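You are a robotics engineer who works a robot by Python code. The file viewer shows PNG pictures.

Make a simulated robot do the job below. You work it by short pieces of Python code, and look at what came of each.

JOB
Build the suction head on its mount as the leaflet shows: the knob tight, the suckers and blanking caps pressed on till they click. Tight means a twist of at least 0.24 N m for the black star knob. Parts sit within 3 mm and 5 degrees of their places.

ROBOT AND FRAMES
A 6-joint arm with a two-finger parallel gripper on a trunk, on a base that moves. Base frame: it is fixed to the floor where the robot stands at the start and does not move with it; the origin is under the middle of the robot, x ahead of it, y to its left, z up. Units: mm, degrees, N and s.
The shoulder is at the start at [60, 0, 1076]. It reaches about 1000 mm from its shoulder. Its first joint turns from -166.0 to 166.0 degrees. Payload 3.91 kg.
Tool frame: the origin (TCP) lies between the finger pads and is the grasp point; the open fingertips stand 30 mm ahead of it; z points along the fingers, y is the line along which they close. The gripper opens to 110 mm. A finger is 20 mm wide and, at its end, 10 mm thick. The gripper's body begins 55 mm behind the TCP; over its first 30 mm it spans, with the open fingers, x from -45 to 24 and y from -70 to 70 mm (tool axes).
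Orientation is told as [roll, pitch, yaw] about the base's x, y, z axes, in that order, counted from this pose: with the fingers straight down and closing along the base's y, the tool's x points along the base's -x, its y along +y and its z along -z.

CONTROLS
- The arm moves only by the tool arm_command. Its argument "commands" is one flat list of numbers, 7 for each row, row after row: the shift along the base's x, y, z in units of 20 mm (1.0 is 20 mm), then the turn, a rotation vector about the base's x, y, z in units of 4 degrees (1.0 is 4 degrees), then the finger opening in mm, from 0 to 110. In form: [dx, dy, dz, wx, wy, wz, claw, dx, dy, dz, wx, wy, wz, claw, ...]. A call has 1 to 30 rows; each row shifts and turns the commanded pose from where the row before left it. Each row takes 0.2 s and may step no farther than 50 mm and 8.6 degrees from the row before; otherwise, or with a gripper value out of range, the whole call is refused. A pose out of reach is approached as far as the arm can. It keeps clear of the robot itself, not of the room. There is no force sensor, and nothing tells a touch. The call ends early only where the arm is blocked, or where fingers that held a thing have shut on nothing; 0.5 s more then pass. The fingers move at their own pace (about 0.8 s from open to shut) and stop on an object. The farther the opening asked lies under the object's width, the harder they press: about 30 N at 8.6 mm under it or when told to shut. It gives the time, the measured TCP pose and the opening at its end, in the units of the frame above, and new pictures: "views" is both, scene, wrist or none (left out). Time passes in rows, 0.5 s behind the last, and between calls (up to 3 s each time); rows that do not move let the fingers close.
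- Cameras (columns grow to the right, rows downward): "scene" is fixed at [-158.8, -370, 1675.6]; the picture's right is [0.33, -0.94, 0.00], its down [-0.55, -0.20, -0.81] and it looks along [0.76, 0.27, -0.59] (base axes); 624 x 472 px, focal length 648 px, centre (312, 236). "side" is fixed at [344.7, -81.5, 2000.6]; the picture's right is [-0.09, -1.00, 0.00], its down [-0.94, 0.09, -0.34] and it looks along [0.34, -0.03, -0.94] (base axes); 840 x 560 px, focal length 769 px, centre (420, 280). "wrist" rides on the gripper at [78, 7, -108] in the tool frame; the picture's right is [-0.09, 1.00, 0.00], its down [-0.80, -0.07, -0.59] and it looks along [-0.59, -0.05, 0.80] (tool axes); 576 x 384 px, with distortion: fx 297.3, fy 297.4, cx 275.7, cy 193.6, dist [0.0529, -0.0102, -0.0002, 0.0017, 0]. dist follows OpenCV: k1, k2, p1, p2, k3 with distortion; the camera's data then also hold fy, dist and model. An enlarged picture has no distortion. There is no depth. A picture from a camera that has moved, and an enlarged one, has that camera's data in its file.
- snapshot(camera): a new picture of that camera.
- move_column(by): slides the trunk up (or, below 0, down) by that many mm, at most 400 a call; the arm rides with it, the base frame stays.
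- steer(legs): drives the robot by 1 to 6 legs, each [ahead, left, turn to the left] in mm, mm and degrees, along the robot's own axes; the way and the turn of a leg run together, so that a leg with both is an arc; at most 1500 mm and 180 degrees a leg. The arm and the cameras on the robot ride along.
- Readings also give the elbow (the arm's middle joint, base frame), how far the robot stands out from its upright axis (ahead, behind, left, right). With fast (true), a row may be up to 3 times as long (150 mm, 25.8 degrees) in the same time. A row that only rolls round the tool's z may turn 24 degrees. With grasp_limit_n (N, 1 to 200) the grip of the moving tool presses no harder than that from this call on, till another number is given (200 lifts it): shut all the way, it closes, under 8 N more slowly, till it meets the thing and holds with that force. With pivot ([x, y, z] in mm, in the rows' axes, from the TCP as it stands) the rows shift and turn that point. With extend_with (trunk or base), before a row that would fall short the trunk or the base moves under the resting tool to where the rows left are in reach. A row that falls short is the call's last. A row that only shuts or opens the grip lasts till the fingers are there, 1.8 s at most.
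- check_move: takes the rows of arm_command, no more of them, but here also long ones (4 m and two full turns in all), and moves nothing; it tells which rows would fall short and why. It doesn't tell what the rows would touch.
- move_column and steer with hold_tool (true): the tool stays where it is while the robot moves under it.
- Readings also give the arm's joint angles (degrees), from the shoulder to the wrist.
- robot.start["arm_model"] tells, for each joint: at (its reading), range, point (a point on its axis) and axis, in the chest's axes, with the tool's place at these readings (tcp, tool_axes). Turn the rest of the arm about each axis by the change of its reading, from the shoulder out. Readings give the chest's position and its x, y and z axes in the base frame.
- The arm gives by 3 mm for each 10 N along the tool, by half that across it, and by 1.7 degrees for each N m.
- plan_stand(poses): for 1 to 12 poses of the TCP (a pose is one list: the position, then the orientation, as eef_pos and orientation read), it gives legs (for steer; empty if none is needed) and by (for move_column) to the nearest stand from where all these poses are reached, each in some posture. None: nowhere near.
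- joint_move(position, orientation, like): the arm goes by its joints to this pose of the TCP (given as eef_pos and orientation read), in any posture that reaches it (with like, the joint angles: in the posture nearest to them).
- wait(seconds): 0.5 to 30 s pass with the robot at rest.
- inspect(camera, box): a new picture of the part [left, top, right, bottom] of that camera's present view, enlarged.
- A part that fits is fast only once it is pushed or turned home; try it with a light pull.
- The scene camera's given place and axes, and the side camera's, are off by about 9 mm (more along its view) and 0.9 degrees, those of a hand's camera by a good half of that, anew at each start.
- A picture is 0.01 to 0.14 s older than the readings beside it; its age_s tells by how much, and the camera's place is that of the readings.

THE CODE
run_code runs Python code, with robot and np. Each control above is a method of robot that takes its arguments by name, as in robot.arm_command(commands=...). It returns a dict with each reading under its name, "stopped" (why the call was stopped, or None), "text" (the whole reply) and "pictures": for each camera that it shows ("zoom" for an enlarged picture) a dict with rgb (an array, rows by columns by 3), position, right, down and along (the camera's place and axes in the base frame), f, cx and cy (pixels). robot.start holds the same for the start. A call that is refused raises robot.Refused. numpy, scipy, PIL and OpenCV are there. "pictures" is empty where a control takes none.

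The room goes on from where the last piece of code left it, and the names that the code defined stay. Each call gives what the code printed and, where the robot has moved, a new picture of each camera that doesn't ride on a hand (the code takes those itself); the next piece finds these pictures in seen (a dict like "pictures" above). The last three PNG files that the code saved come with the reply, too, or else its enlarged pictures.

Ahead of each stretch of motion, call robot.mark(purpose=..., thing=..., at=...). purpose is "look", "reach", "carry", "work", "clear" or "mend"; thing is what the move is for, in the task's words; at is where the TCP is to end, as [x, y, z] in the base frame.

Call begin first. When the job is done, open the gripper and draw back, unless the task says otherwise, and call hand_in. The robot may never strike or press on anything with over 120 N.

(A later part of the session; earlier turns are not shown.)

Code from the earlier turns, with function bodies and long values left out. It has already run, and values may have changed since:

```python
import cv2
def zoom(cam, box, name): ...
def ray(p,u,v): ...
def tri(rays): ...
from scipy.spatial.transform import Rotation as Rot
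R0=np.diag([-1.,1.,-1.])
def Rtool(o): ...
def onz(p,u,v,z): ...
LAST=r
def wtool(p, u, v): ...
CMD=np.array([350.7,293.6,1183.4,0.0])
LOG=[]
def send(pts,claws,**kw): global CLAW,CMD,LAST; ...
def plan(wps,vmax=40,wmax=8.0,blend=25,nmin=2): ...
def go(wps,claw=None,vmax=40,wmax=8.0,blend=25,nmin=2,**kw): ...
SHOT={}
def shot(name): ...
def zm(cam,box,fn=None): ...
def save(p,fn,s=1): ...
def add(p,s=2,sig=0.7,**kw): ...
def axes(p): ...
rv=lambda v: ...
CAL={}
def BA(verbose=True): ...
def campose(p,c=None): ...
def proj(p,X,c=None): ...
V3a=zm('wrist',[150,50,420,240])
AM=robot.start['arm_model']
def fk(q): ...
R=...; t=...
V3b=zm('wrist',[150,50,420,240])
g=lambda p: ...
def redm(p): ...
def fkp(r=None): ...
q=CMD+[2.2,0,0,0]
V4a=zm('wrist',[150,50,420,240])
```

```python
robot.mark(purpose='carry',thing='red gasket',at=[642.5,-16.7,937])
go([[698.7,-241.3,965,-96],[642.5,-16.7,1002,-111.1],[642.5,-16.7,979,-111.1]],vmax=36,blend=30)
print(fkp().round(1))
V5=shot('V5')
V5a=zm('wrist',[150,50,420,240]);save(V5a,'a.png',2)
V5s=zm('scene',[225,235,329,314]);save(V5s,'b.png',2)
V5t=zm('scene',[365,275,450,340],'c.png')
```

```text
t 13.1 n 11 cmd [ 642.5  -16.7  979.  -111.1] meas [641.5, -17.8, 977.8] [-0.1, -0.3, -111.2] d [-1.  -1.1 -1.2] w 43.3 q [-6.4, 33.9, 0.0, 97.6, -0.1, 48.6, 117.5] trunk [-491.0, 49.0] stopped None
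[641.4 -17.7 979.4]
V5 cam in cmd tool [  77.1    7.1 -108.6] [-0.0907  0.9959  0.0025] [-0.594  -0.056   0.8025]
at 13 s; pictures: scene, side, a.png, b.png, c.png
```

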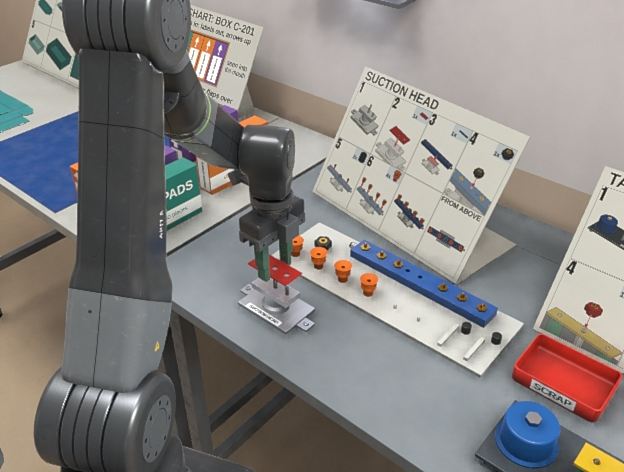

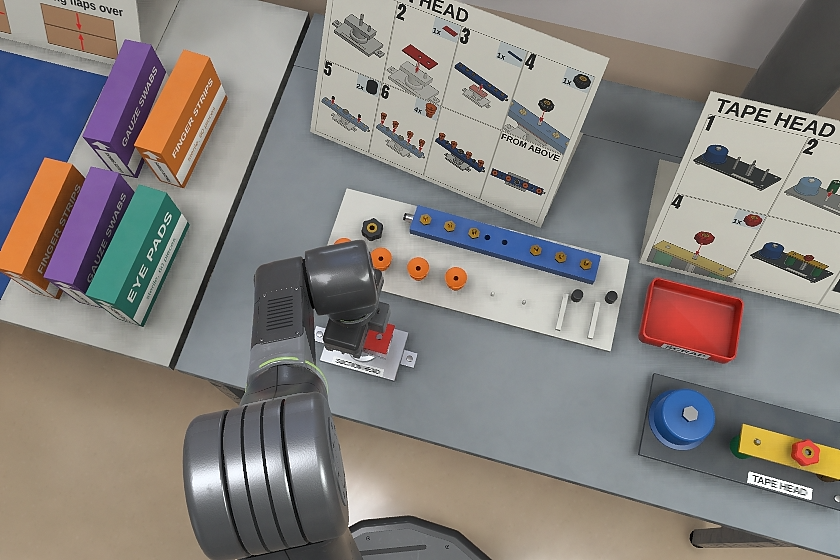

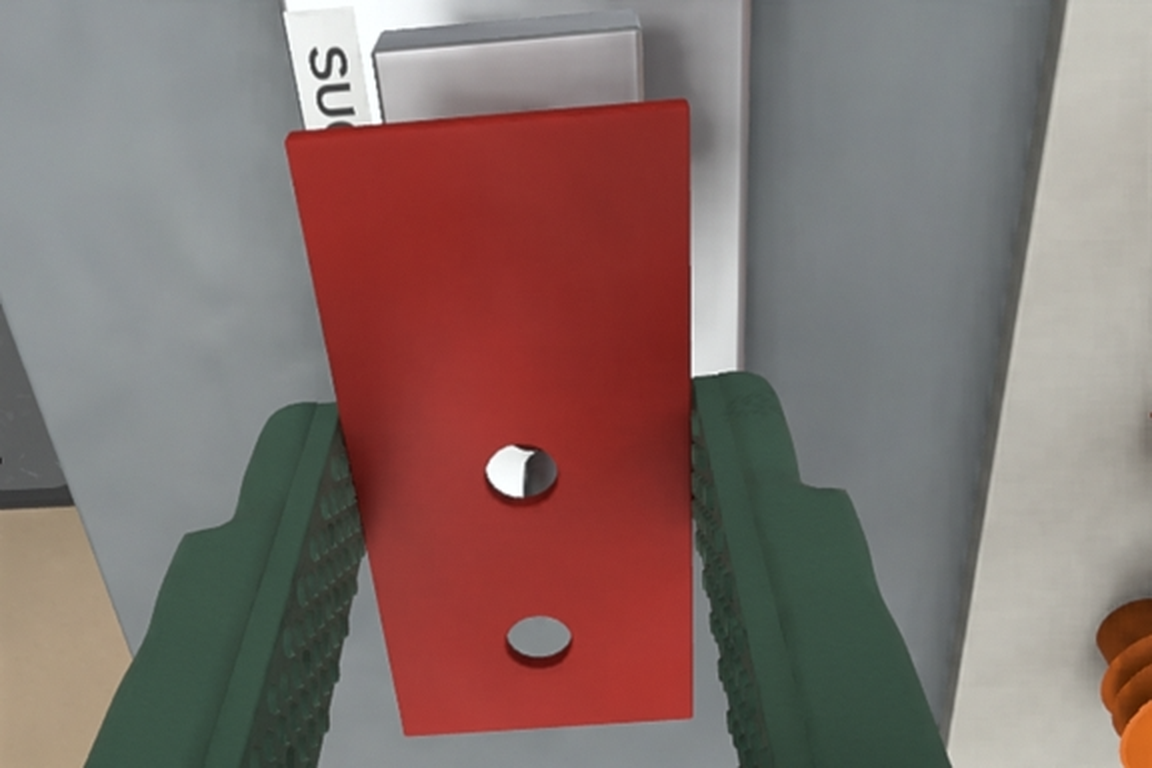

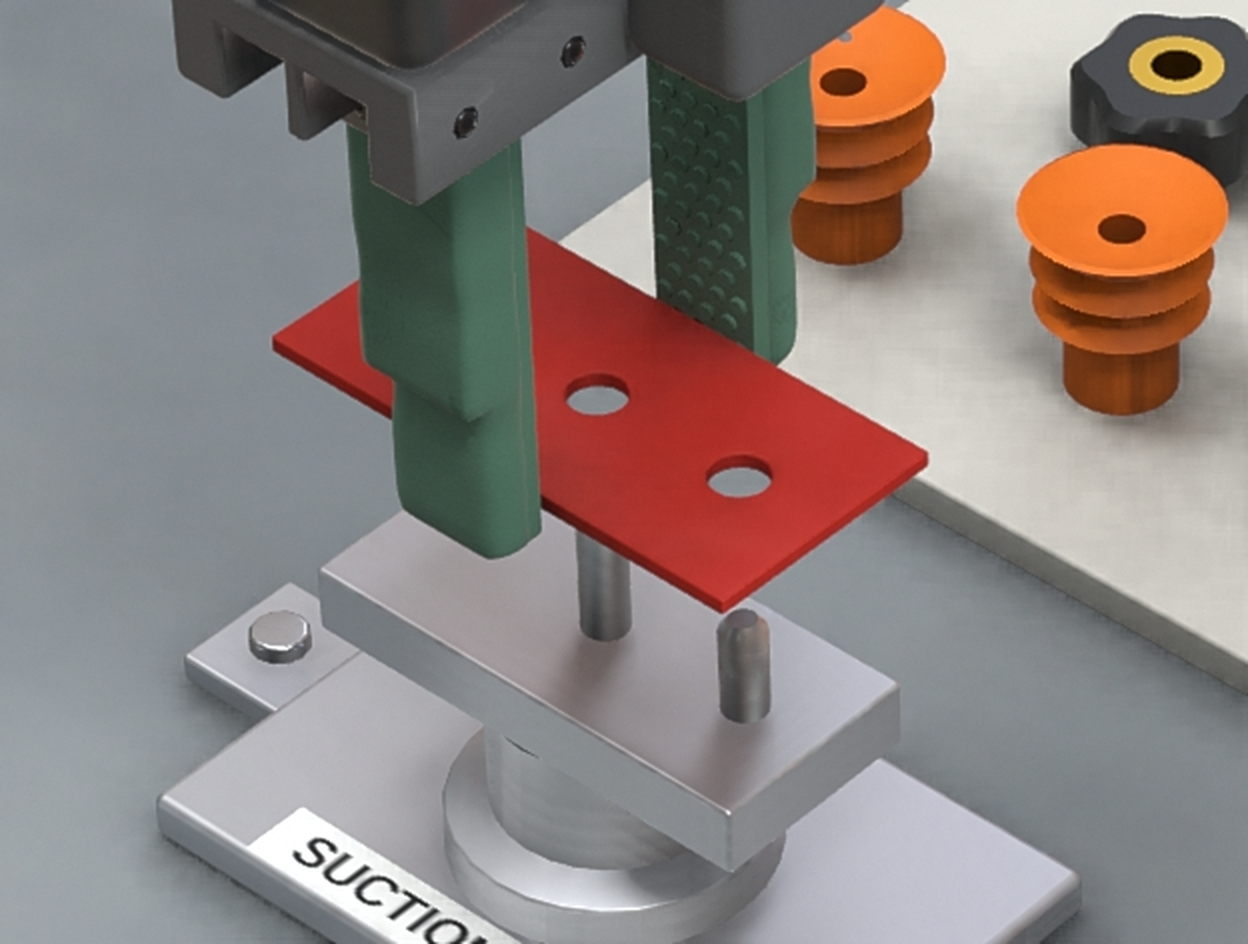

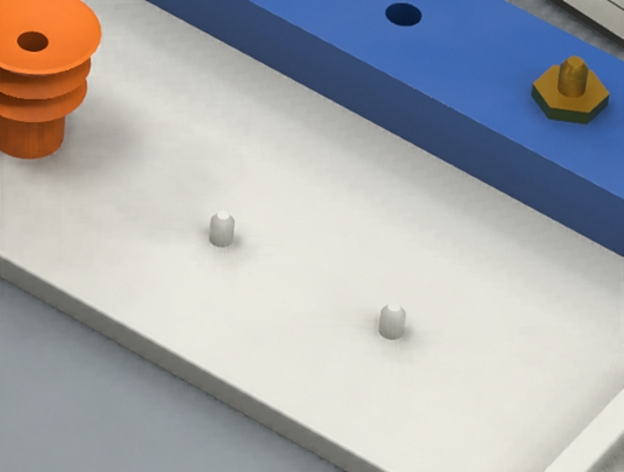

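```python
V5b=zm('wrist',[170,0,365,130]);save(V5b,'a.png',2)
V5c=zm('wrist',[390,100,576,250]);save(V5c,'b.png',2)
V5d=zm('side',[295,298,435,391],'c.png')
```

```text
at 13 s; pictures: a.png, b.png, c.png
```

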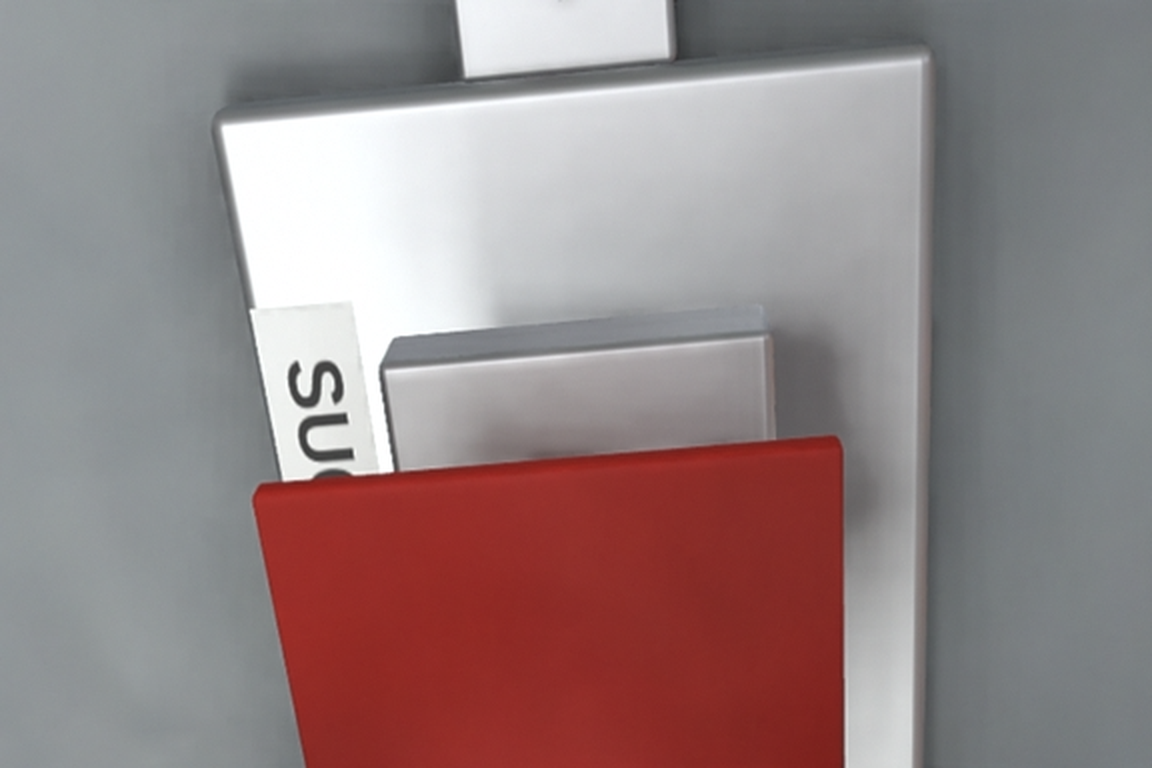

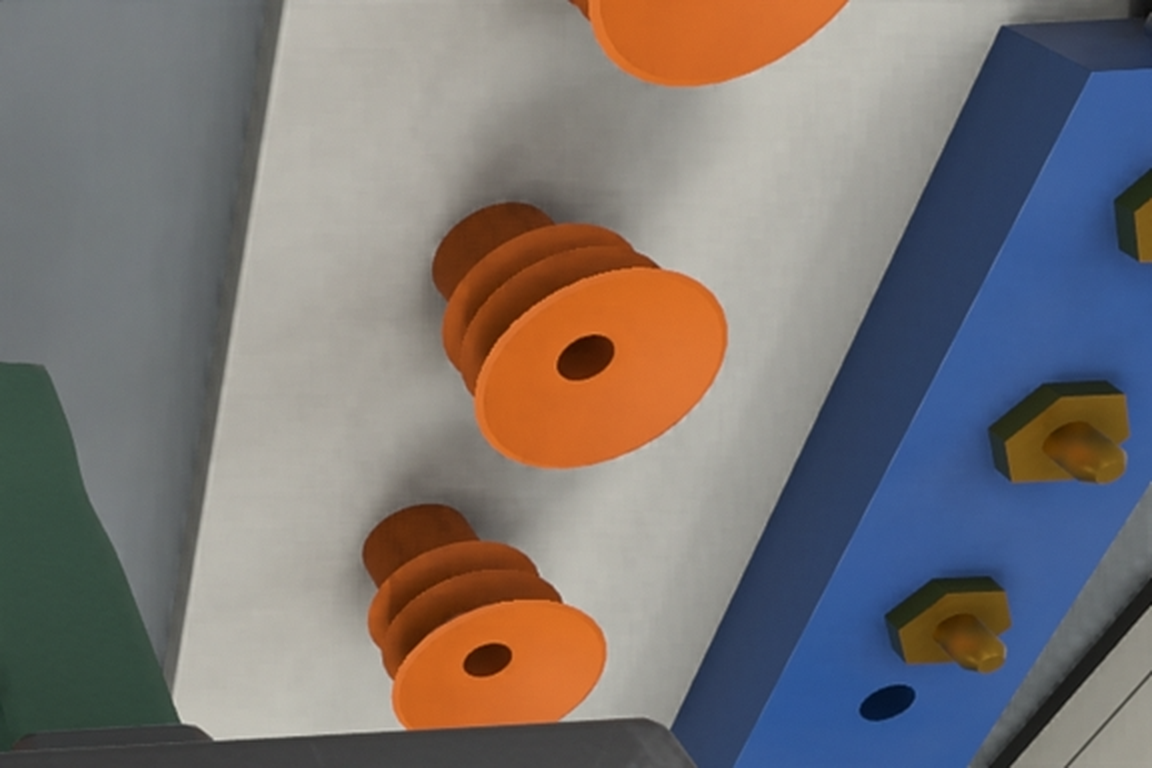

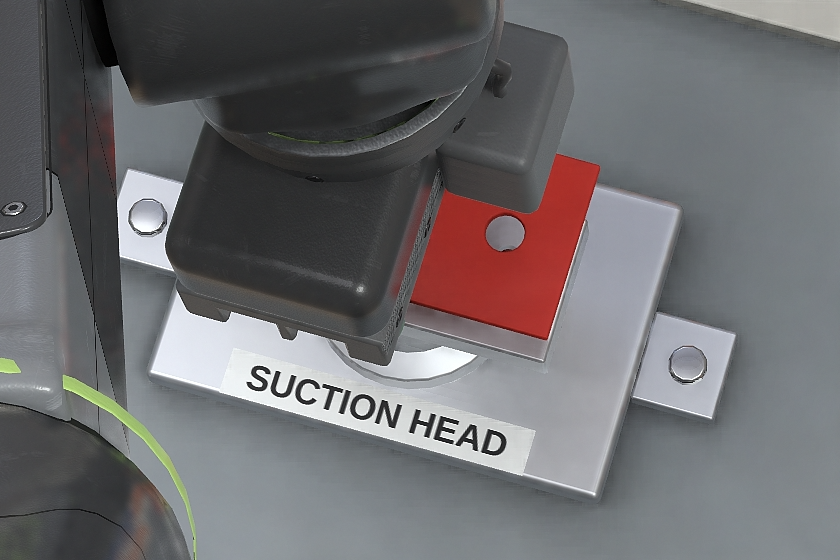

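```python
add(V5b,sig=1,m_NL=(381,367),m_FL=(772,334))
add(V5c,sig=1,h3=(585,357.5),h4=(487.5,660),b_hp=(887.5,702.5),b_NL=(1091,72),b_NLb=(1002,26))
add(V5a,G_hc=(521.5,475),G_hp=(539,642),G_NL=(286,139),G_FR=(692,717),G_NR=(405,736))
add(V5s,2,1,G_hc=(597.5,394),G_hp=(739.5,476),G_NL=(272,339),G_FR=(929,454),G_NR=(723,601),pin_top=(742,619))
add(V5d,1,1,G_hp=(505,232),G_FR=(600,164),G_NR=(548,337))
BA(False)
t,R=CAL['T']['V5']
for n in ['G_hc','G_hp','G_NL','G_FR','G_NR','stud_top','pin_top','m_NL','m_FL','m_FR','m_NR']:print(n,CAL['P'][n].round(2),((CAL['P'][n]-t)@R).round(2))
```

```text
rms 0.47 params [-7.    1.37  8.7   0.4   0.26 -0.17  3.18  2.76 -3.57 -0.19  0.73 -0.15
  4.63  2.27 -3.49  0.16  0.16 -0.36  9.74  0.97 -0.36 -0.48 -0.99]
  big n1 wrist V1 [1.3 2.6]
fing [ 0.4 -0.2 -0.3 -0.1 -0.1 -0.1  0.1 -0.4  0.   0.1  0.1  1.3 -0.3 -0.
  0.  -0.2 -0.4 -0.1]
V1 true-cmd [ 0.37 -2.17 -2.51] true-meas [-0.16  0.35  0.05] [-2.500e-01 -3.000e-02 -7.484e+01]
V2 true-cmd [ 0.93  0.48 -0.9 ] true-meas [ 0.09 -0.07 -0.11] [ -0.26   0.16 -95.03]
V3 true-cmd [-1.85  0.38 -1.19] true-meas [ 0.45 -0.2   0.08] [  0.23  -0.   -95.78]
V5 true-cmd [-1.16 -1.06 -0.  ] true-meas [-0.25 -0.    0.15] [  -0.18   -0.2  -111.2 ]
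G_hc [641.41 -17.26 955.64] [ 0.58 -0.04 23.36]
G_hp [631.14 -43.42 955.63] [-27.53  -0.16  23.46]
G_NL [637.35  32.32 955.75] [ 45.33 -21.75  23.16]
G_FR [645.5  -67.1  955.09] [-44.41  21.8   23.99]
G_NR [604.69 -51.28 955.83] [-44.42 -21.98  23.39]
stud_top [642.52 -16.53 946.58] [ 1.69  0.76 32.41]
pin_top [632.4  -42.67 927.36] [-26.27   0.84  51.72]
m_NL [640.21  28.97 909.52] [ 43.4  -17.73  69.39]
m_FL [675.07  15.45 909.52] [43.4  19.66 69.27]
m_FR [645.07 -62.24 909.5 ] [-39.88  19.78  69.57]
m_NR [610.3  -48.86 909.48] [-39.98 -17.47  69.71]
at 13 s; pictures: none, as the robot has not moved
```

```python
def cray(p,u,v):
    t,R=campose(p);d=R@np.array([(u-p['cx'])/p['f'],(v-p['cy'])/p['f'],1]);return t,d/np.linalg.norm(d)
def conz(p,u,v,z):
    o,d=cray(p,u,v);return o+d*(z-o[2])/d[2]
def track(p0,p1,u,v,h=16,s=40,f=None,guess=(0,0)):
    f=f or (lambda p:p['rgb'].astype(np.float32))
    a=f(p0);b=f(p1);ui,vi=int(round(u)),int(round(v))
    T=a[vi-h:vi+h,ui-h:ui+h]
    x0=max(0,ui+int(guess[0])-h-s);y0=max(0,vi+int(guess[1])-h-s)
    m=cv2.matchTemplate(b[y0:vi+int(guess[1])+h+s,x0:ui+int(guess[0])+h+s],T,cv2.TM_CCOEFF_NORMED)
    j,i=np.unravel_index(m.argmax(),m.shape)
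    sub=lambda l,c,r:0.5*(l-r)/(l-2*c+r)
    du=sub(*m[j,i-1:i+2]) if 0<i<m.shape[1]-1 else 0;dv=sub(*m[j-1:j+2,i]) if 0<j<m.shape[0]-1 else 0
    return x0+i+du+h+(u-ui),y0+j+dv+h+(v-vi),m.max()
redf=lambda p:cv2.GaussianBlur(redm(p).astype(np.float32),(0,0),1)
go([CMD+[0.8,0.4,-4.5,0]],vmax=4)
print(fkp().round(1))
def gcheck():
    s=zm('scene',[225,235,329,314]);d=zm('side',[295,298,435,391])
    for n,a,b in [('G_hp',(739.5/2,476/2),(505,232)),('G_FR',(929/2,454/2),(600,164)),('G_NR',(723/2,601/2),(548,337))]:
        X=CAL['P'][n]+CMD[:3]-SHOT['V5']['cmd'][:3]
        u=track(V5s,s,*a,h=24,s=20,f=redf,guess=proj(s,X)-a);v=track(V5d,d,*b,h=24,s=20,f=redf,guess=proj(d,X)-b)
        x,e=tri([cray(s,*u[:2]),cray(d,*v[:2])]);x0,_=tri([cray(s,*a),cray(d,*b)])
        print(n,(CAL['P'][n]+x-x0).round(2),(x-x0).round(2),np.round([u[2],v[2]],2))
    return s
s=gcheck();save(s,'b.png',2)
V6=shot('V6');V6a=zm('wrist',[150,50,420,240]);save(V6a,'a.png',2)
```

```text
t 14.2 n 3 cmd [ 643.3  -16.3  974.5 -111.1] meas [643.1, -17.5, 974.9] [-0.1, -0.3, -111.2] d [-0.2 -1.2  0.4] w 43.3 q [-6.4, 34.5, 0.0, 97.6, -0.1, 48.0, 117.6] trunk [-491.0, 49.0] stopped None
[642.5 -17.6 974.8]
G_hp [632.44 -42.72 950.98] [ 1.3   0.71 -4.66] [1.   0.99]
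G_FR [646.91 -66.38 950.33] [ 1.4   0.72 -4.76] [1. 1.]
G_NR [606.09 -50.61 950.98] [ 1.39  0.67 -4.85] [1. 1.]
V6 cam in cmd tool [  76.8    7.9 -108.6] [-0.0902  0.996   0.0014] [-0.5944 -0.0549  0.8023]
at 14 s; pictures: scene, side, b.png, a.png
```

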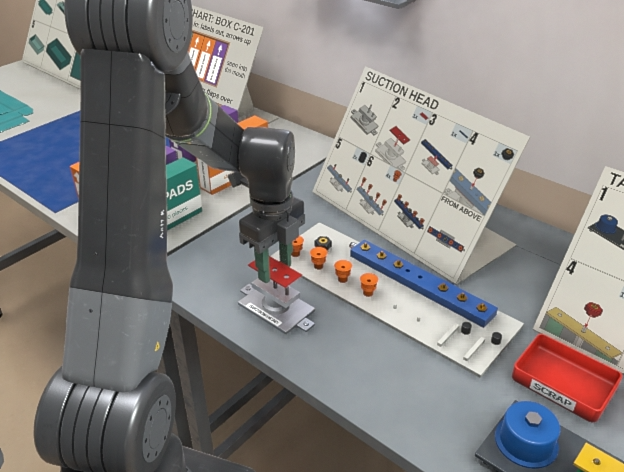

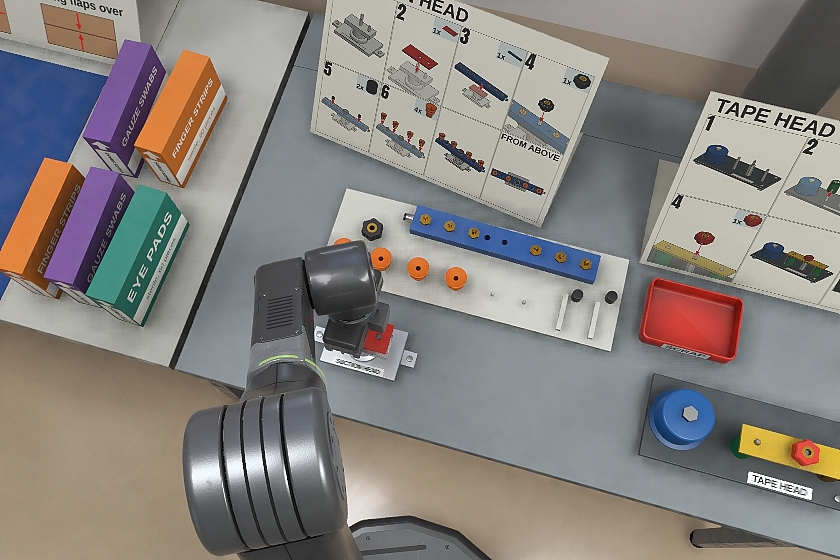

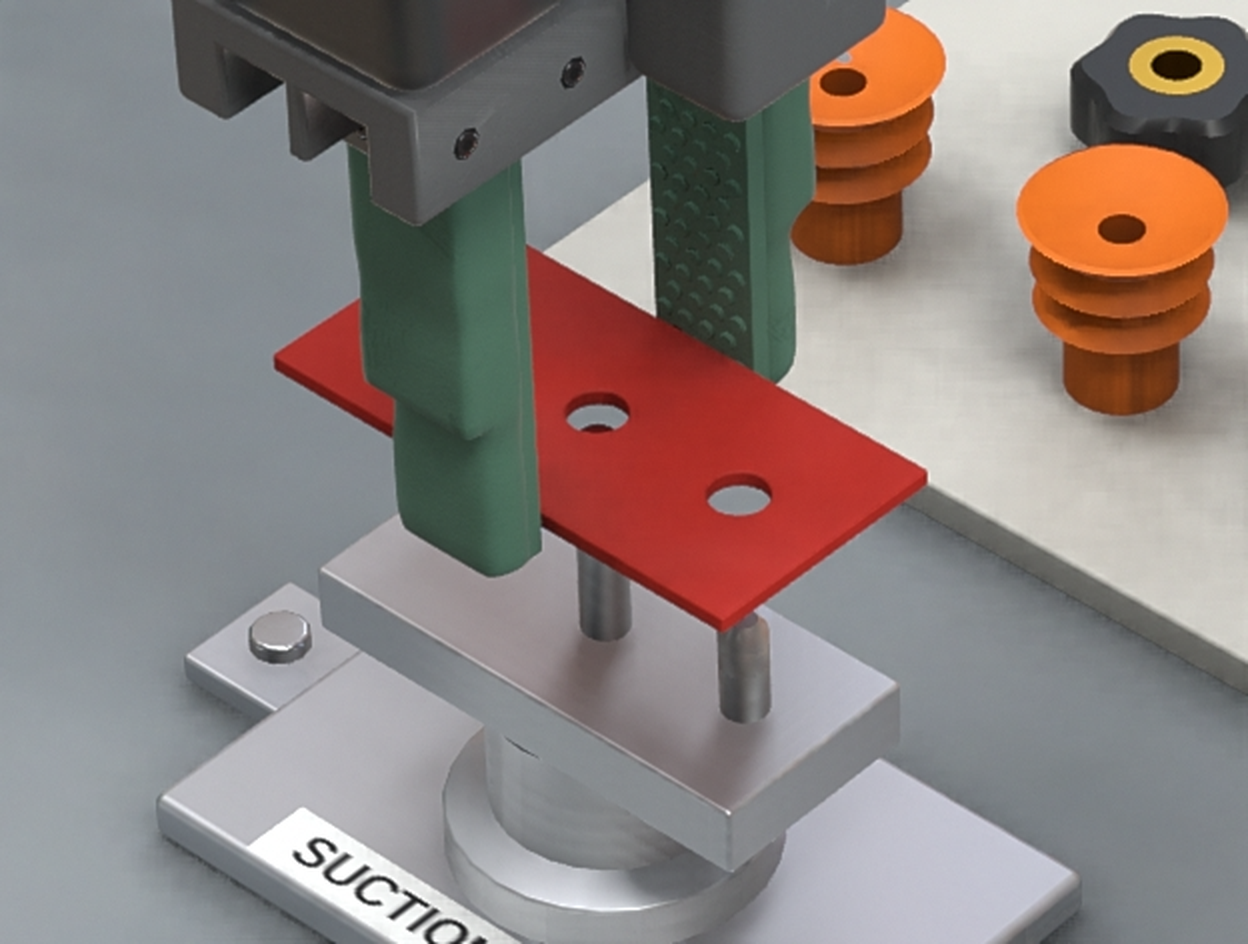

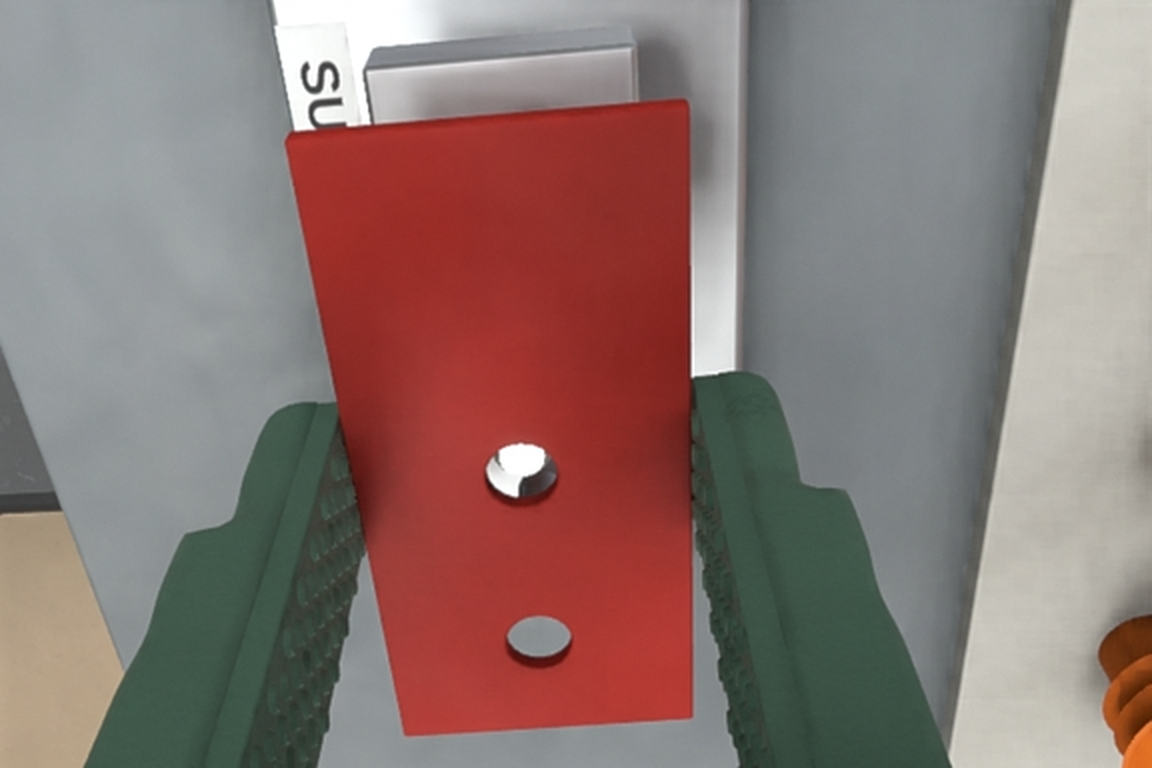

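```python
go([CMD+[0,0,-20,0]],vmax=5)
print(fkp().round(1))
try:s=gcheck()
except Exception as e:print(e);s=zm('scene',[225,235,329,314])
save(s,'b.png',1)
V7=shot('V7');V7a=zm('wrist',[150,50,420,240]);save(V7a,'a.png',1)
```

```text
t 15.8 n 6 cmd [ 643.3  -16.3  954.5 -111.1] meas [643.1, -16.9, 954.3] [-0.1, -0.3, -111.2] d [-0.2 -0.6 -0.2] w 43.3 q [-6.4, 36.7, 0.0, 98.5, -0.2, 44.9, 117.6] trunk [-491.0, 49.0] stopped None
[641.7 -17.9 954.6]
G_hp [631.   -43.17 931.55] [ -0.14   0.25 -24.09] [0.86 0.92]
G_FR [645.97 -66.6  930.11] [  0.47   0.5  -24.98] [1. 1.]
G_NR [605.25 -50.72 930.04] [  0.56   0.56 -25.79] [1. 1.]
V7 cam in cmd tool [  76.     7.3 -107.7] [-0.0899  0.996   0.0019] [-0.5942 -0.0551  0.8025]
at 16 s; pictures: scene, side, b.png, a.png
```

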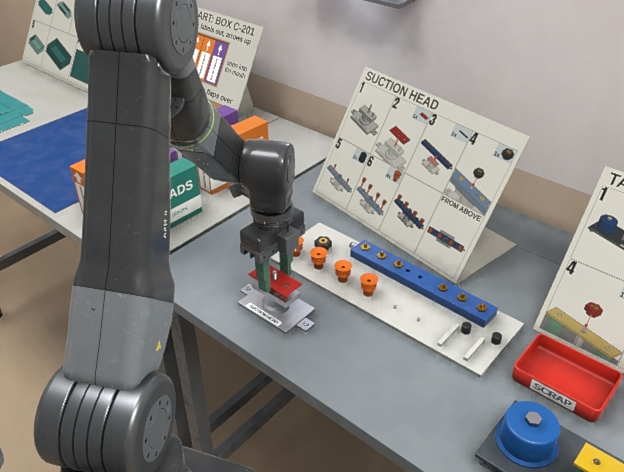

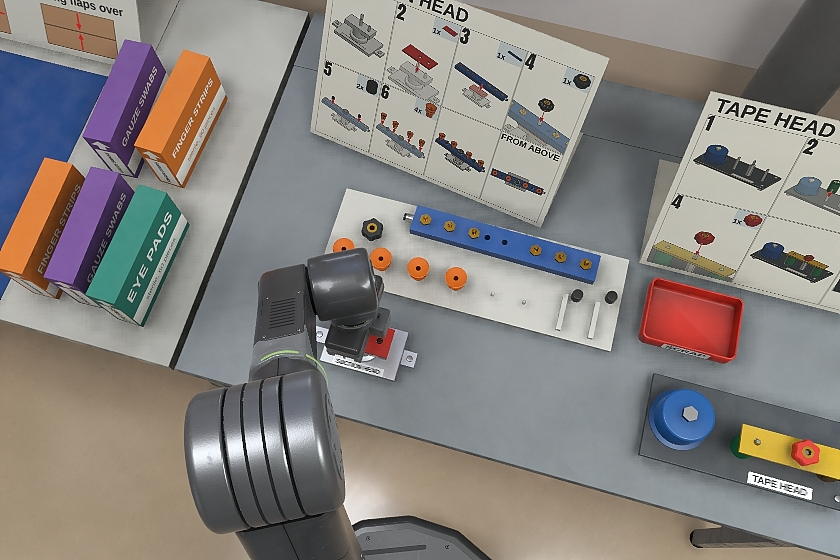

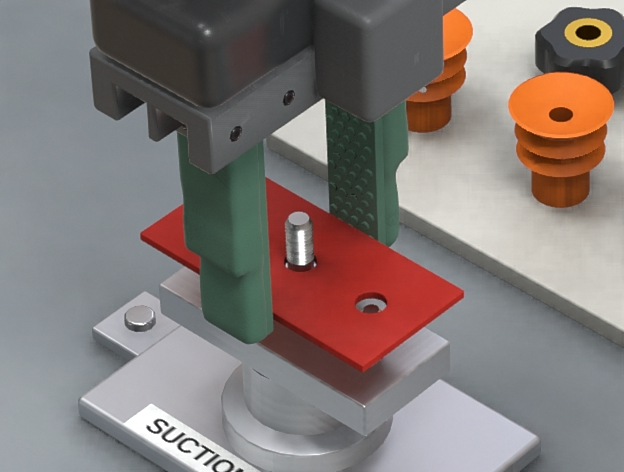

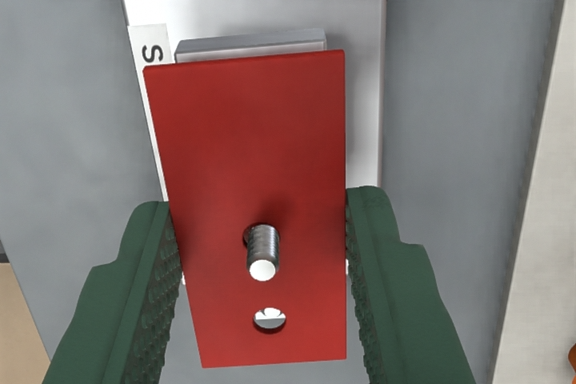

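```python
go([CMD+[0.7,0.1,-1.5,0],CMD+[0.8,0.1,-19,0]],vmax=5,blend=1)
print(fkp().round(1))
try:s=gcheck()
except Exception as e:print(e);s=zm('scene',[225,235,329,314])
save(s,'b.png',1)
V8=shot('V8');V8a=zm('wrist',[150,50,420,240]);save(V8a,'a.png',2)
```

```text
t 17.1 n 6 cmd [ 644.1  -16.2  935.5 -111.1] meas [644.2, -16.9, 936.8] [-0.2, -0.3, -111.2] d [ 0.1 -0.7  1.3] w 43.3 q [-6.4, 39.0, 0.0, 98.6, -0.2, 42.6, 117.6] trunk [-491.0, 49.0] stopped None
[643.8 -17.6 936.7]
G_hp [631.49 -43.02 921.24] [  0.35   0.4  -34.39] [0.44 0.41]
G_FR [647.61 -66.44 912.61] [  2.11   0.66 -42.48] [1. 1.]
G_NR [606.72 -50.64 913.59] [  2.03   0.63 -42.24] [1. 1.]
V8 cam in cmd tool [  77.5    7.9 -108.9] [-0.0915  0.9958  0.0032] [-0.595  -0.0573  0.8017]
at 17 s; pictures: scene, side, b.png, a.png
```

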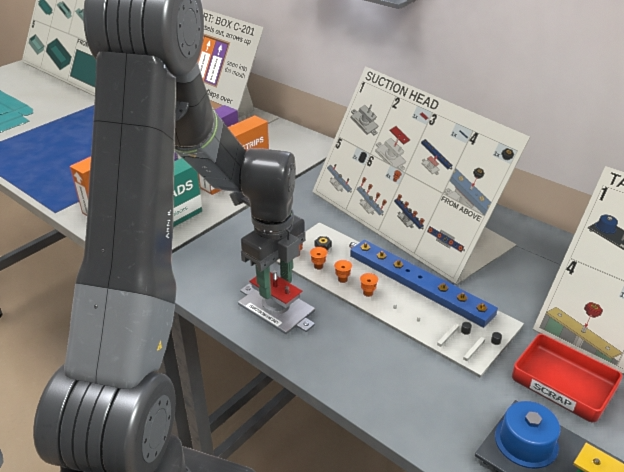

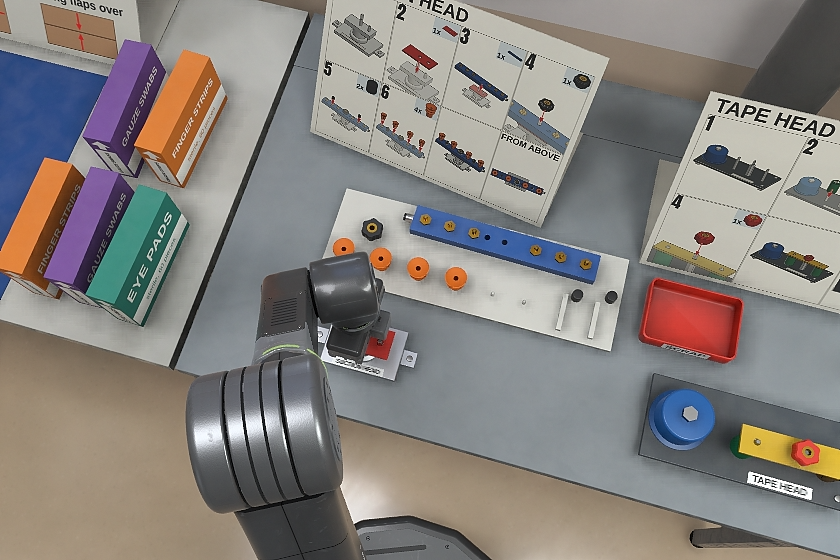

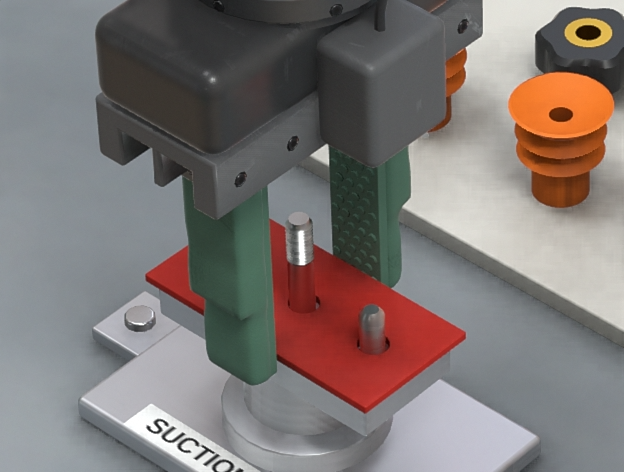

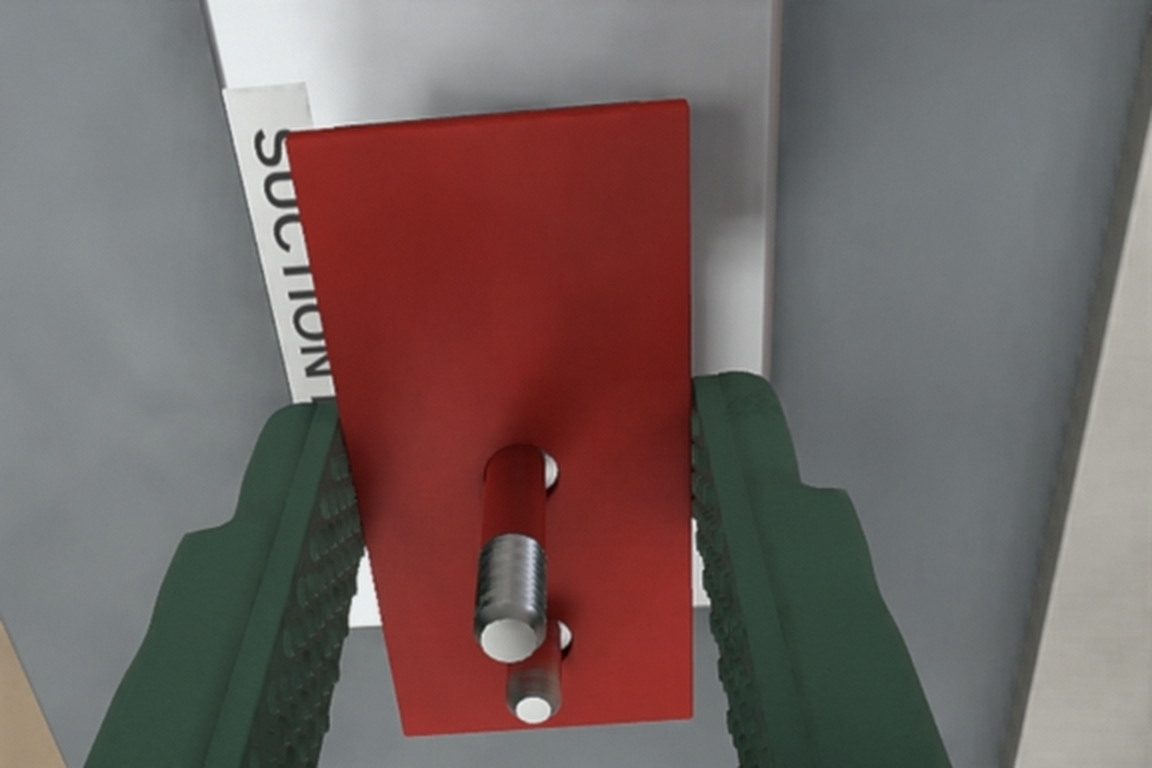

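```python
robot.mark(purpose='clear',thing='red gasket',at=[644,-16,990])
send([CMD+[-0.5,0,-0.8,0],CMD+[-0.5,0,-0.8,0]],[0,62])
robot.mark(purpose='reach',thing='blue bar',at=[784.2,-249.5,902])
go([[643.6,-16.2,1000,-111.1],[784.2,-249.5,975,-112.6],[784.2,-249.5,930,-112.6]],vmax=38,blend=22)
print(fkp().round(1))
V9=shot('V9');V9a=zm('wrist',[150,50,420,240]);save(V9a,'a.png',2)
s=zm('scene',[225,250,329,329],'b.png')
```

```text
t 17.9 n 2 cmd [ 643.6  -16.2  934.7 -111.1] meas [644.9, -17.3, 934.9] [0.2, 0.1, -111.2] d [ 1.3 -1.1  0.2] w 61.8 q [-6.3, 39.0, 0.0, 99.0, -0.1, 41.7, 117.5] trunk [-491.0, 49.0] stopped None
t 21.3 n 12 cmd [ 784.2 -249.5  930.  -112.6] meas [781.2, -251.9, 927.7] [-0.2, 0.1, -112.7] d [-3.  -2.4 -2.3] w 61.8 q [17.5, 57.3, 0.0, 61.2, 0.1, 61.5, 95.1] trunk [-491.0, 49.0] stopped None
[ 781.1 -251.6  928.9]
V9 cam in cmd tool [  74.4    4.8 -108.2] [-0.0913  0.9958  0.0018] [-0.5915 -0.0558  0.8043]
at 21 s; pictures: scene, side, a.png, b.png
```

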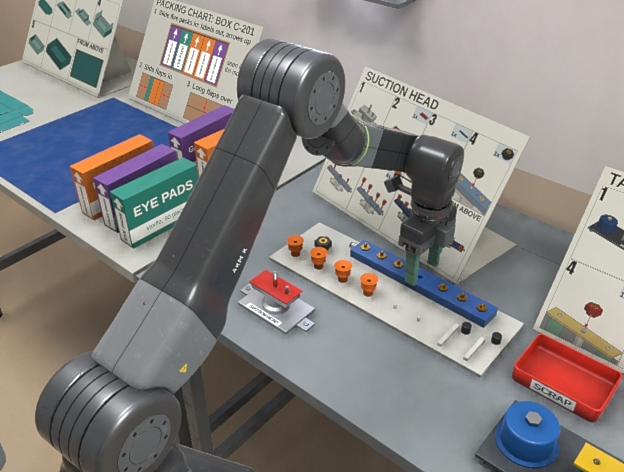

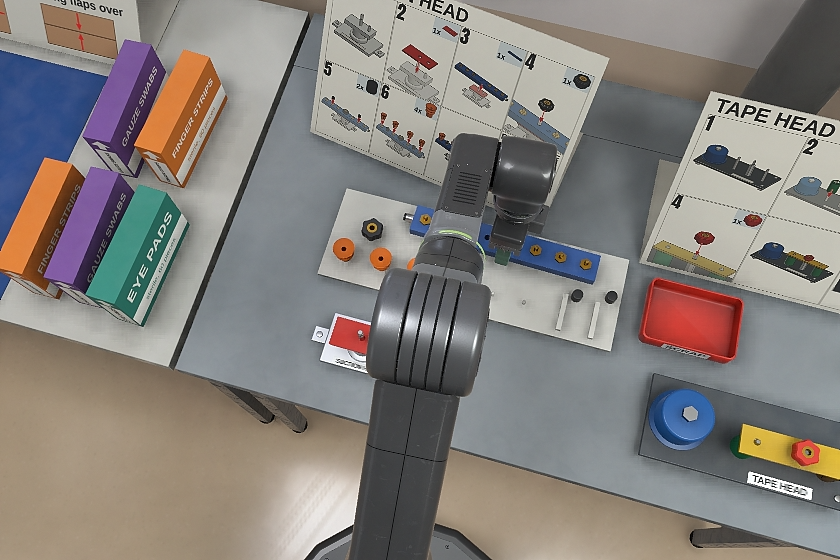

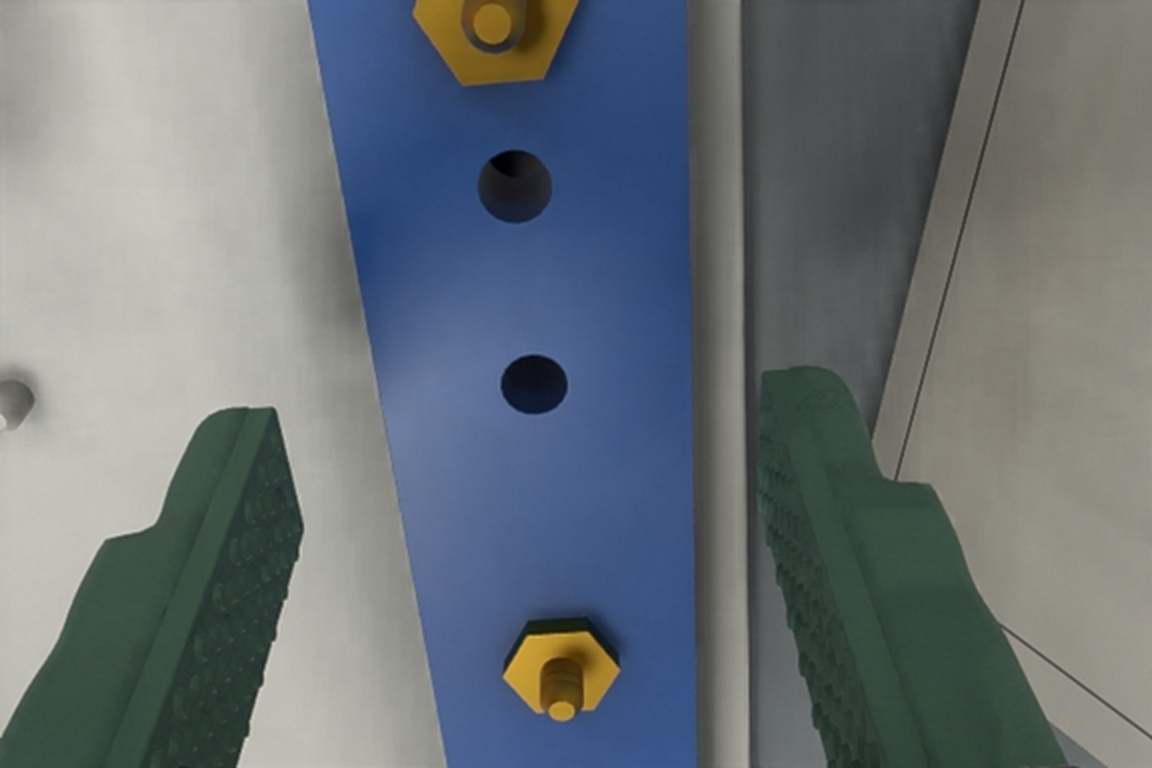

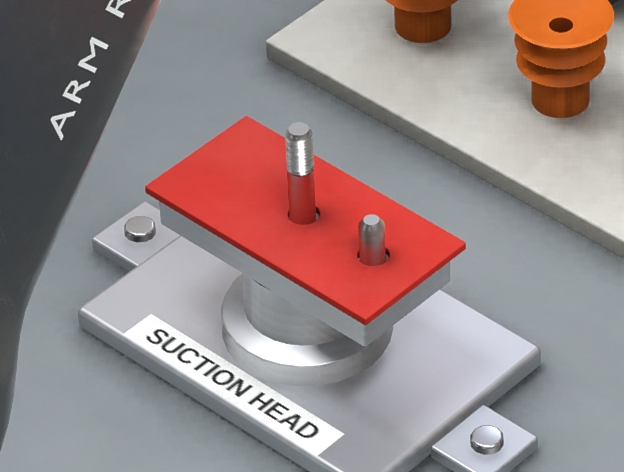

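```python
add(V9a,b_hp=(515,186.5),b_hc=(534,384.5),n3=(491.5,23),n4=(561.5,711))
BA(False)
t,R=CAL['T']['V9']
for n in ['b_hc','b_hp','n3','n4']:print(n,CAL['P'][n].round(2),((CAL['P'][n]-t)@R).round(2))
go([[785.5,-248.7,902.5,-112.5]],vmax=10,claw=56)
print(fkp().round(1))
```

```text
rms 0.49 params [-6.91  1.27  7.68  0.39  0.26 -0.12  3.86  2.39 -4.53 -0.19  0.71 -0.1
  4.55  2.16 -3.33  0.14  0.16 -0.38  9.72  0.91 -0.91 -0.82 -1.01]
fing [ 0.3 -0.3 -0.4 -0.2 -0.   0.   0.1 -0.4  0.2  0.   0.2  1.3 -0.4  0.
  0.1 -0.2 -0.4  0. ]
V1 true-cmd [ 0.19 -2.19 -2.52] true-meas [-0.34  0.34  0.04] [-2.500e-01 -3.000e-02 -7.482e+01]
V2 true-cmd [ 0.89  0.7  -0.83] true-meas [ 0.04  0.15 -0.04] [ -0.26   0.16 -95.  ]
V3 true-cmd [-1.87  0.57 -1.09] true-meas [ 0.43 -0.01  0.17] [ 2.300e-01 -1.000e-02 -9.577e+01]
V5 true-cmd [-1.31 -1.09  0.03] true-meas [-0.4  -0.03  0.18] [  -0.18   -0.2  -111.19]
V9 true-cmd [-2.95 -2.58 -1.26] true-meas [ 0.51 -0.31 -0.17] [-1.8000e-01  8.0000e-02 -1.1279e+02]
b_hc [ 784.18 -249.29  886.18] [ 3.65  1.76 42.56]
b_hp [ 794.94 -223.41  886.18] [31.67  1.66 42.6 ]
n3 [ 803.3  -202.96  899.42] [53.78  1.4  29.4 ]
n4 [ 764.84 -295.39  899.4 ] [-46.33   1.74  29.27]
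t 22.7 n 5 cmd [ 785.5 -248.7  902.5 -112.5] meas [783.6, -250.1, 900.9] [-0.3, 0.1, -112.7] d [-1.9 -1.4 -1.6] w 55.6 q [17.2, 59.7, 0.0, 61.3, 0.1, 59.1, 95.3] trunk [-491.0, 49.0] stopped None
[ 783.4 -248.9  902.1]
at 23 s; pictures: scene, side
```

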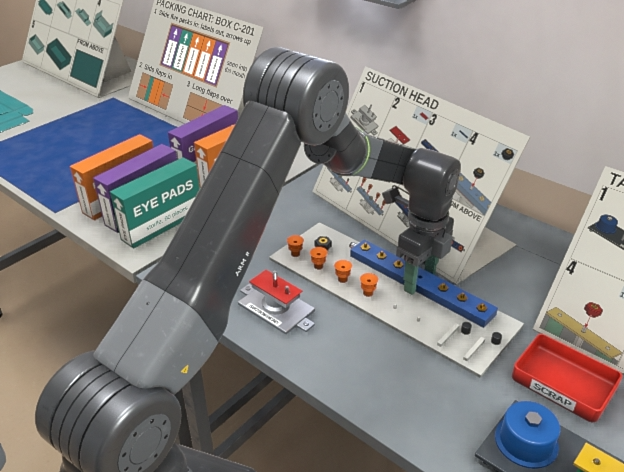

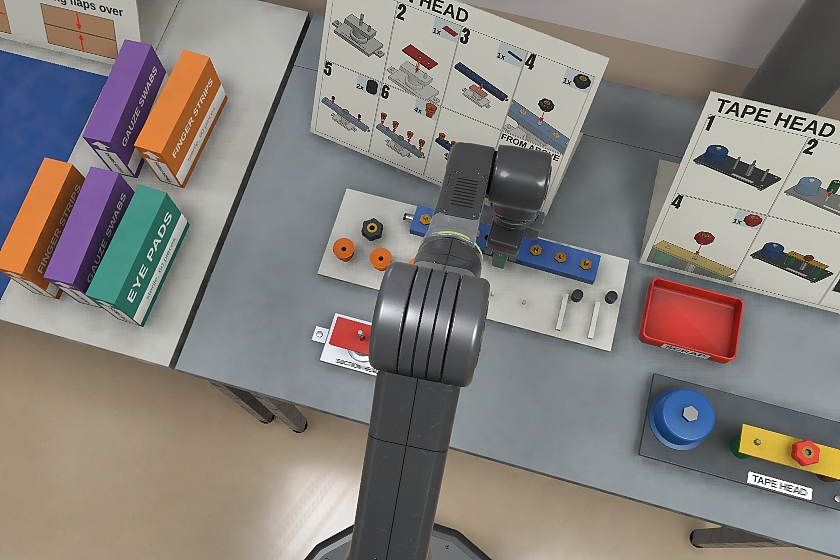

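```python
send([CMD],[0],grasp_limit_n=200)
V10=shot('V10');V10a=zm('wrist',[150,50,420,240]);save(V10a,'a.png',1)
robot.mark(purpose='carry',thing='blue bar',at=[642.5,-16.6,946])
go([CMD+[0,0,45,0]],vmax=20)
V11=shot('V11');V11a=zm('wrist',[150,50,420,240]);save(V11a,'b.png',1)
```

```text
t 23.8 n 1 cmd [ 785.5 -248.7  902.5 -112.5] meas [784.2, -249.3, 902.6] [-0.2, 0.0, -112.7] d [-1.3 -0.6  0.1] w 43.9 q [17.2, 59.6, 0.0, 61.3, 0.1, 59.1, 95.4] trunk [-491.0, 49.0] stopped None
V10 cam in cmd tool [  77.1    6.3 -108.3] [-0.0915  0.9958  0.0026] [-0.5917 -0.0565  0.8043]
t 25.1 n 5 cmd [ 785.5 -248.7  947.5 -112.5] meas [782.8, -250.8, 946.8] [-0.3, 0.1, -112.7] d [-2.7 -2.1 -0.7] w 43.9 q [17.3, 55.9, 0.0, 60.4, 0.1, 63.8, 95.2] trunk [-491.0, 49.0] stopped None
V11 cam in cmd tool [  74.7    7.1 -108.3] [-0.0917  0.9958  0.0048] [-0.5913 -0.0583  0.8043]
at 25 s; pictures: scene, side, a.png, b.png
```

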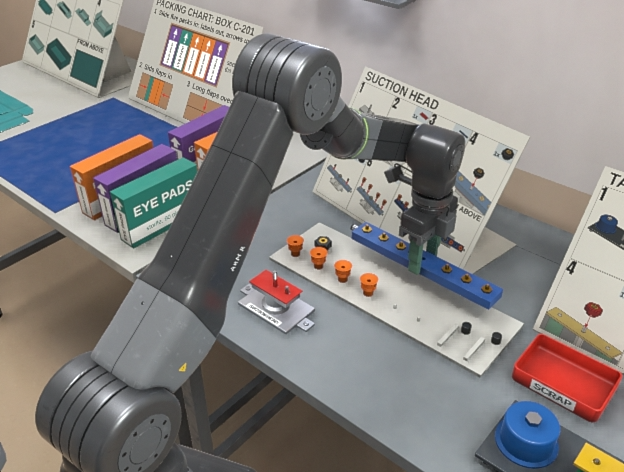

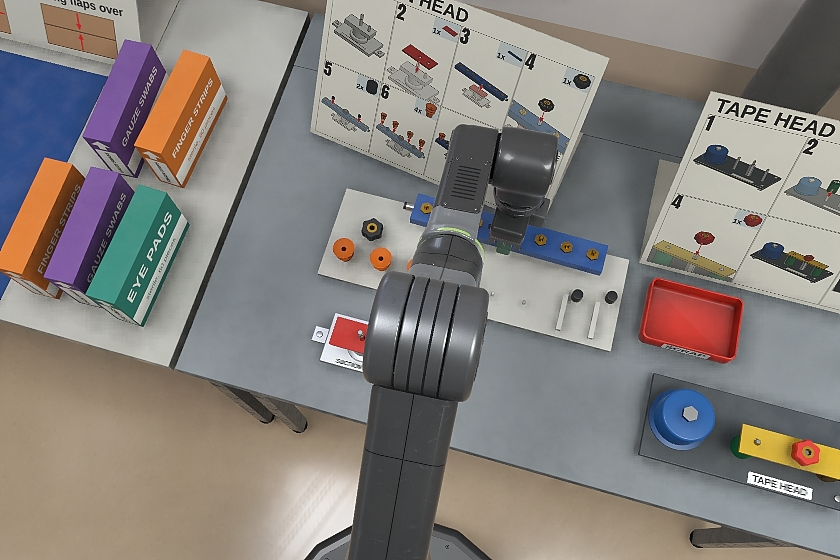

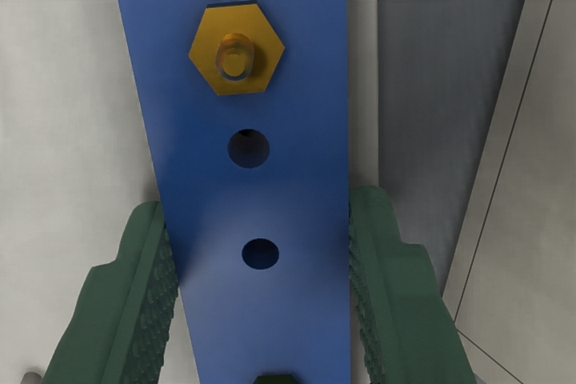

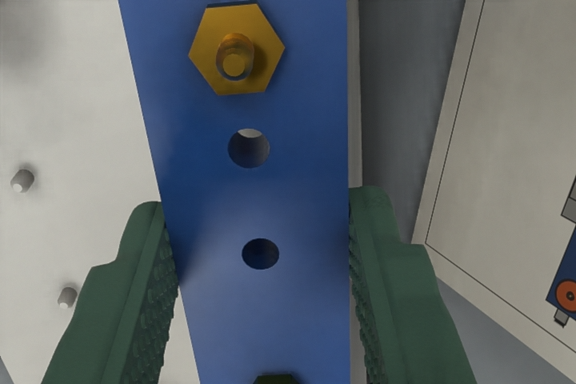

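```python
go([[772,-236,1000,-110],[643.3,-16.3,1004,68.9],[643.3,-16.3,987,68.9]],vmax=30,wmax=8.3,blend=20)
print(fkp().round(1))
V12=shot('V12');V12a=zm('wrist',[150,50,420,240]);save(V12a,'a.png',2)
V12s=zm('scene',[225,235,329,314]);save(V12s,'b.png',2)
save(V12,'c.png',2)
```

```text
t 31.2 n 26 cmd [643.3 -16.3 987.   68.9] meas [642.3, -18.4, 987.1] [-0.1, 0.2, 68.6] d [-1.  -2.1  0.1] w 43.9 q [-6.4, 32.9, 0.0, 97.3, -0.1, 49.7, -62.2] trunk [-491.0, 49.0] stopped None
[641.7 -17.6 988.2]
V12 cam in cmd tool [  79.1    8.1 -109.9] [-9.230e-02  9.958e-01  4.000e-04] [-0.59   -0.055   0.8055]
at 31 s; pictures: scene, side, a.png, b.png, c.png
```

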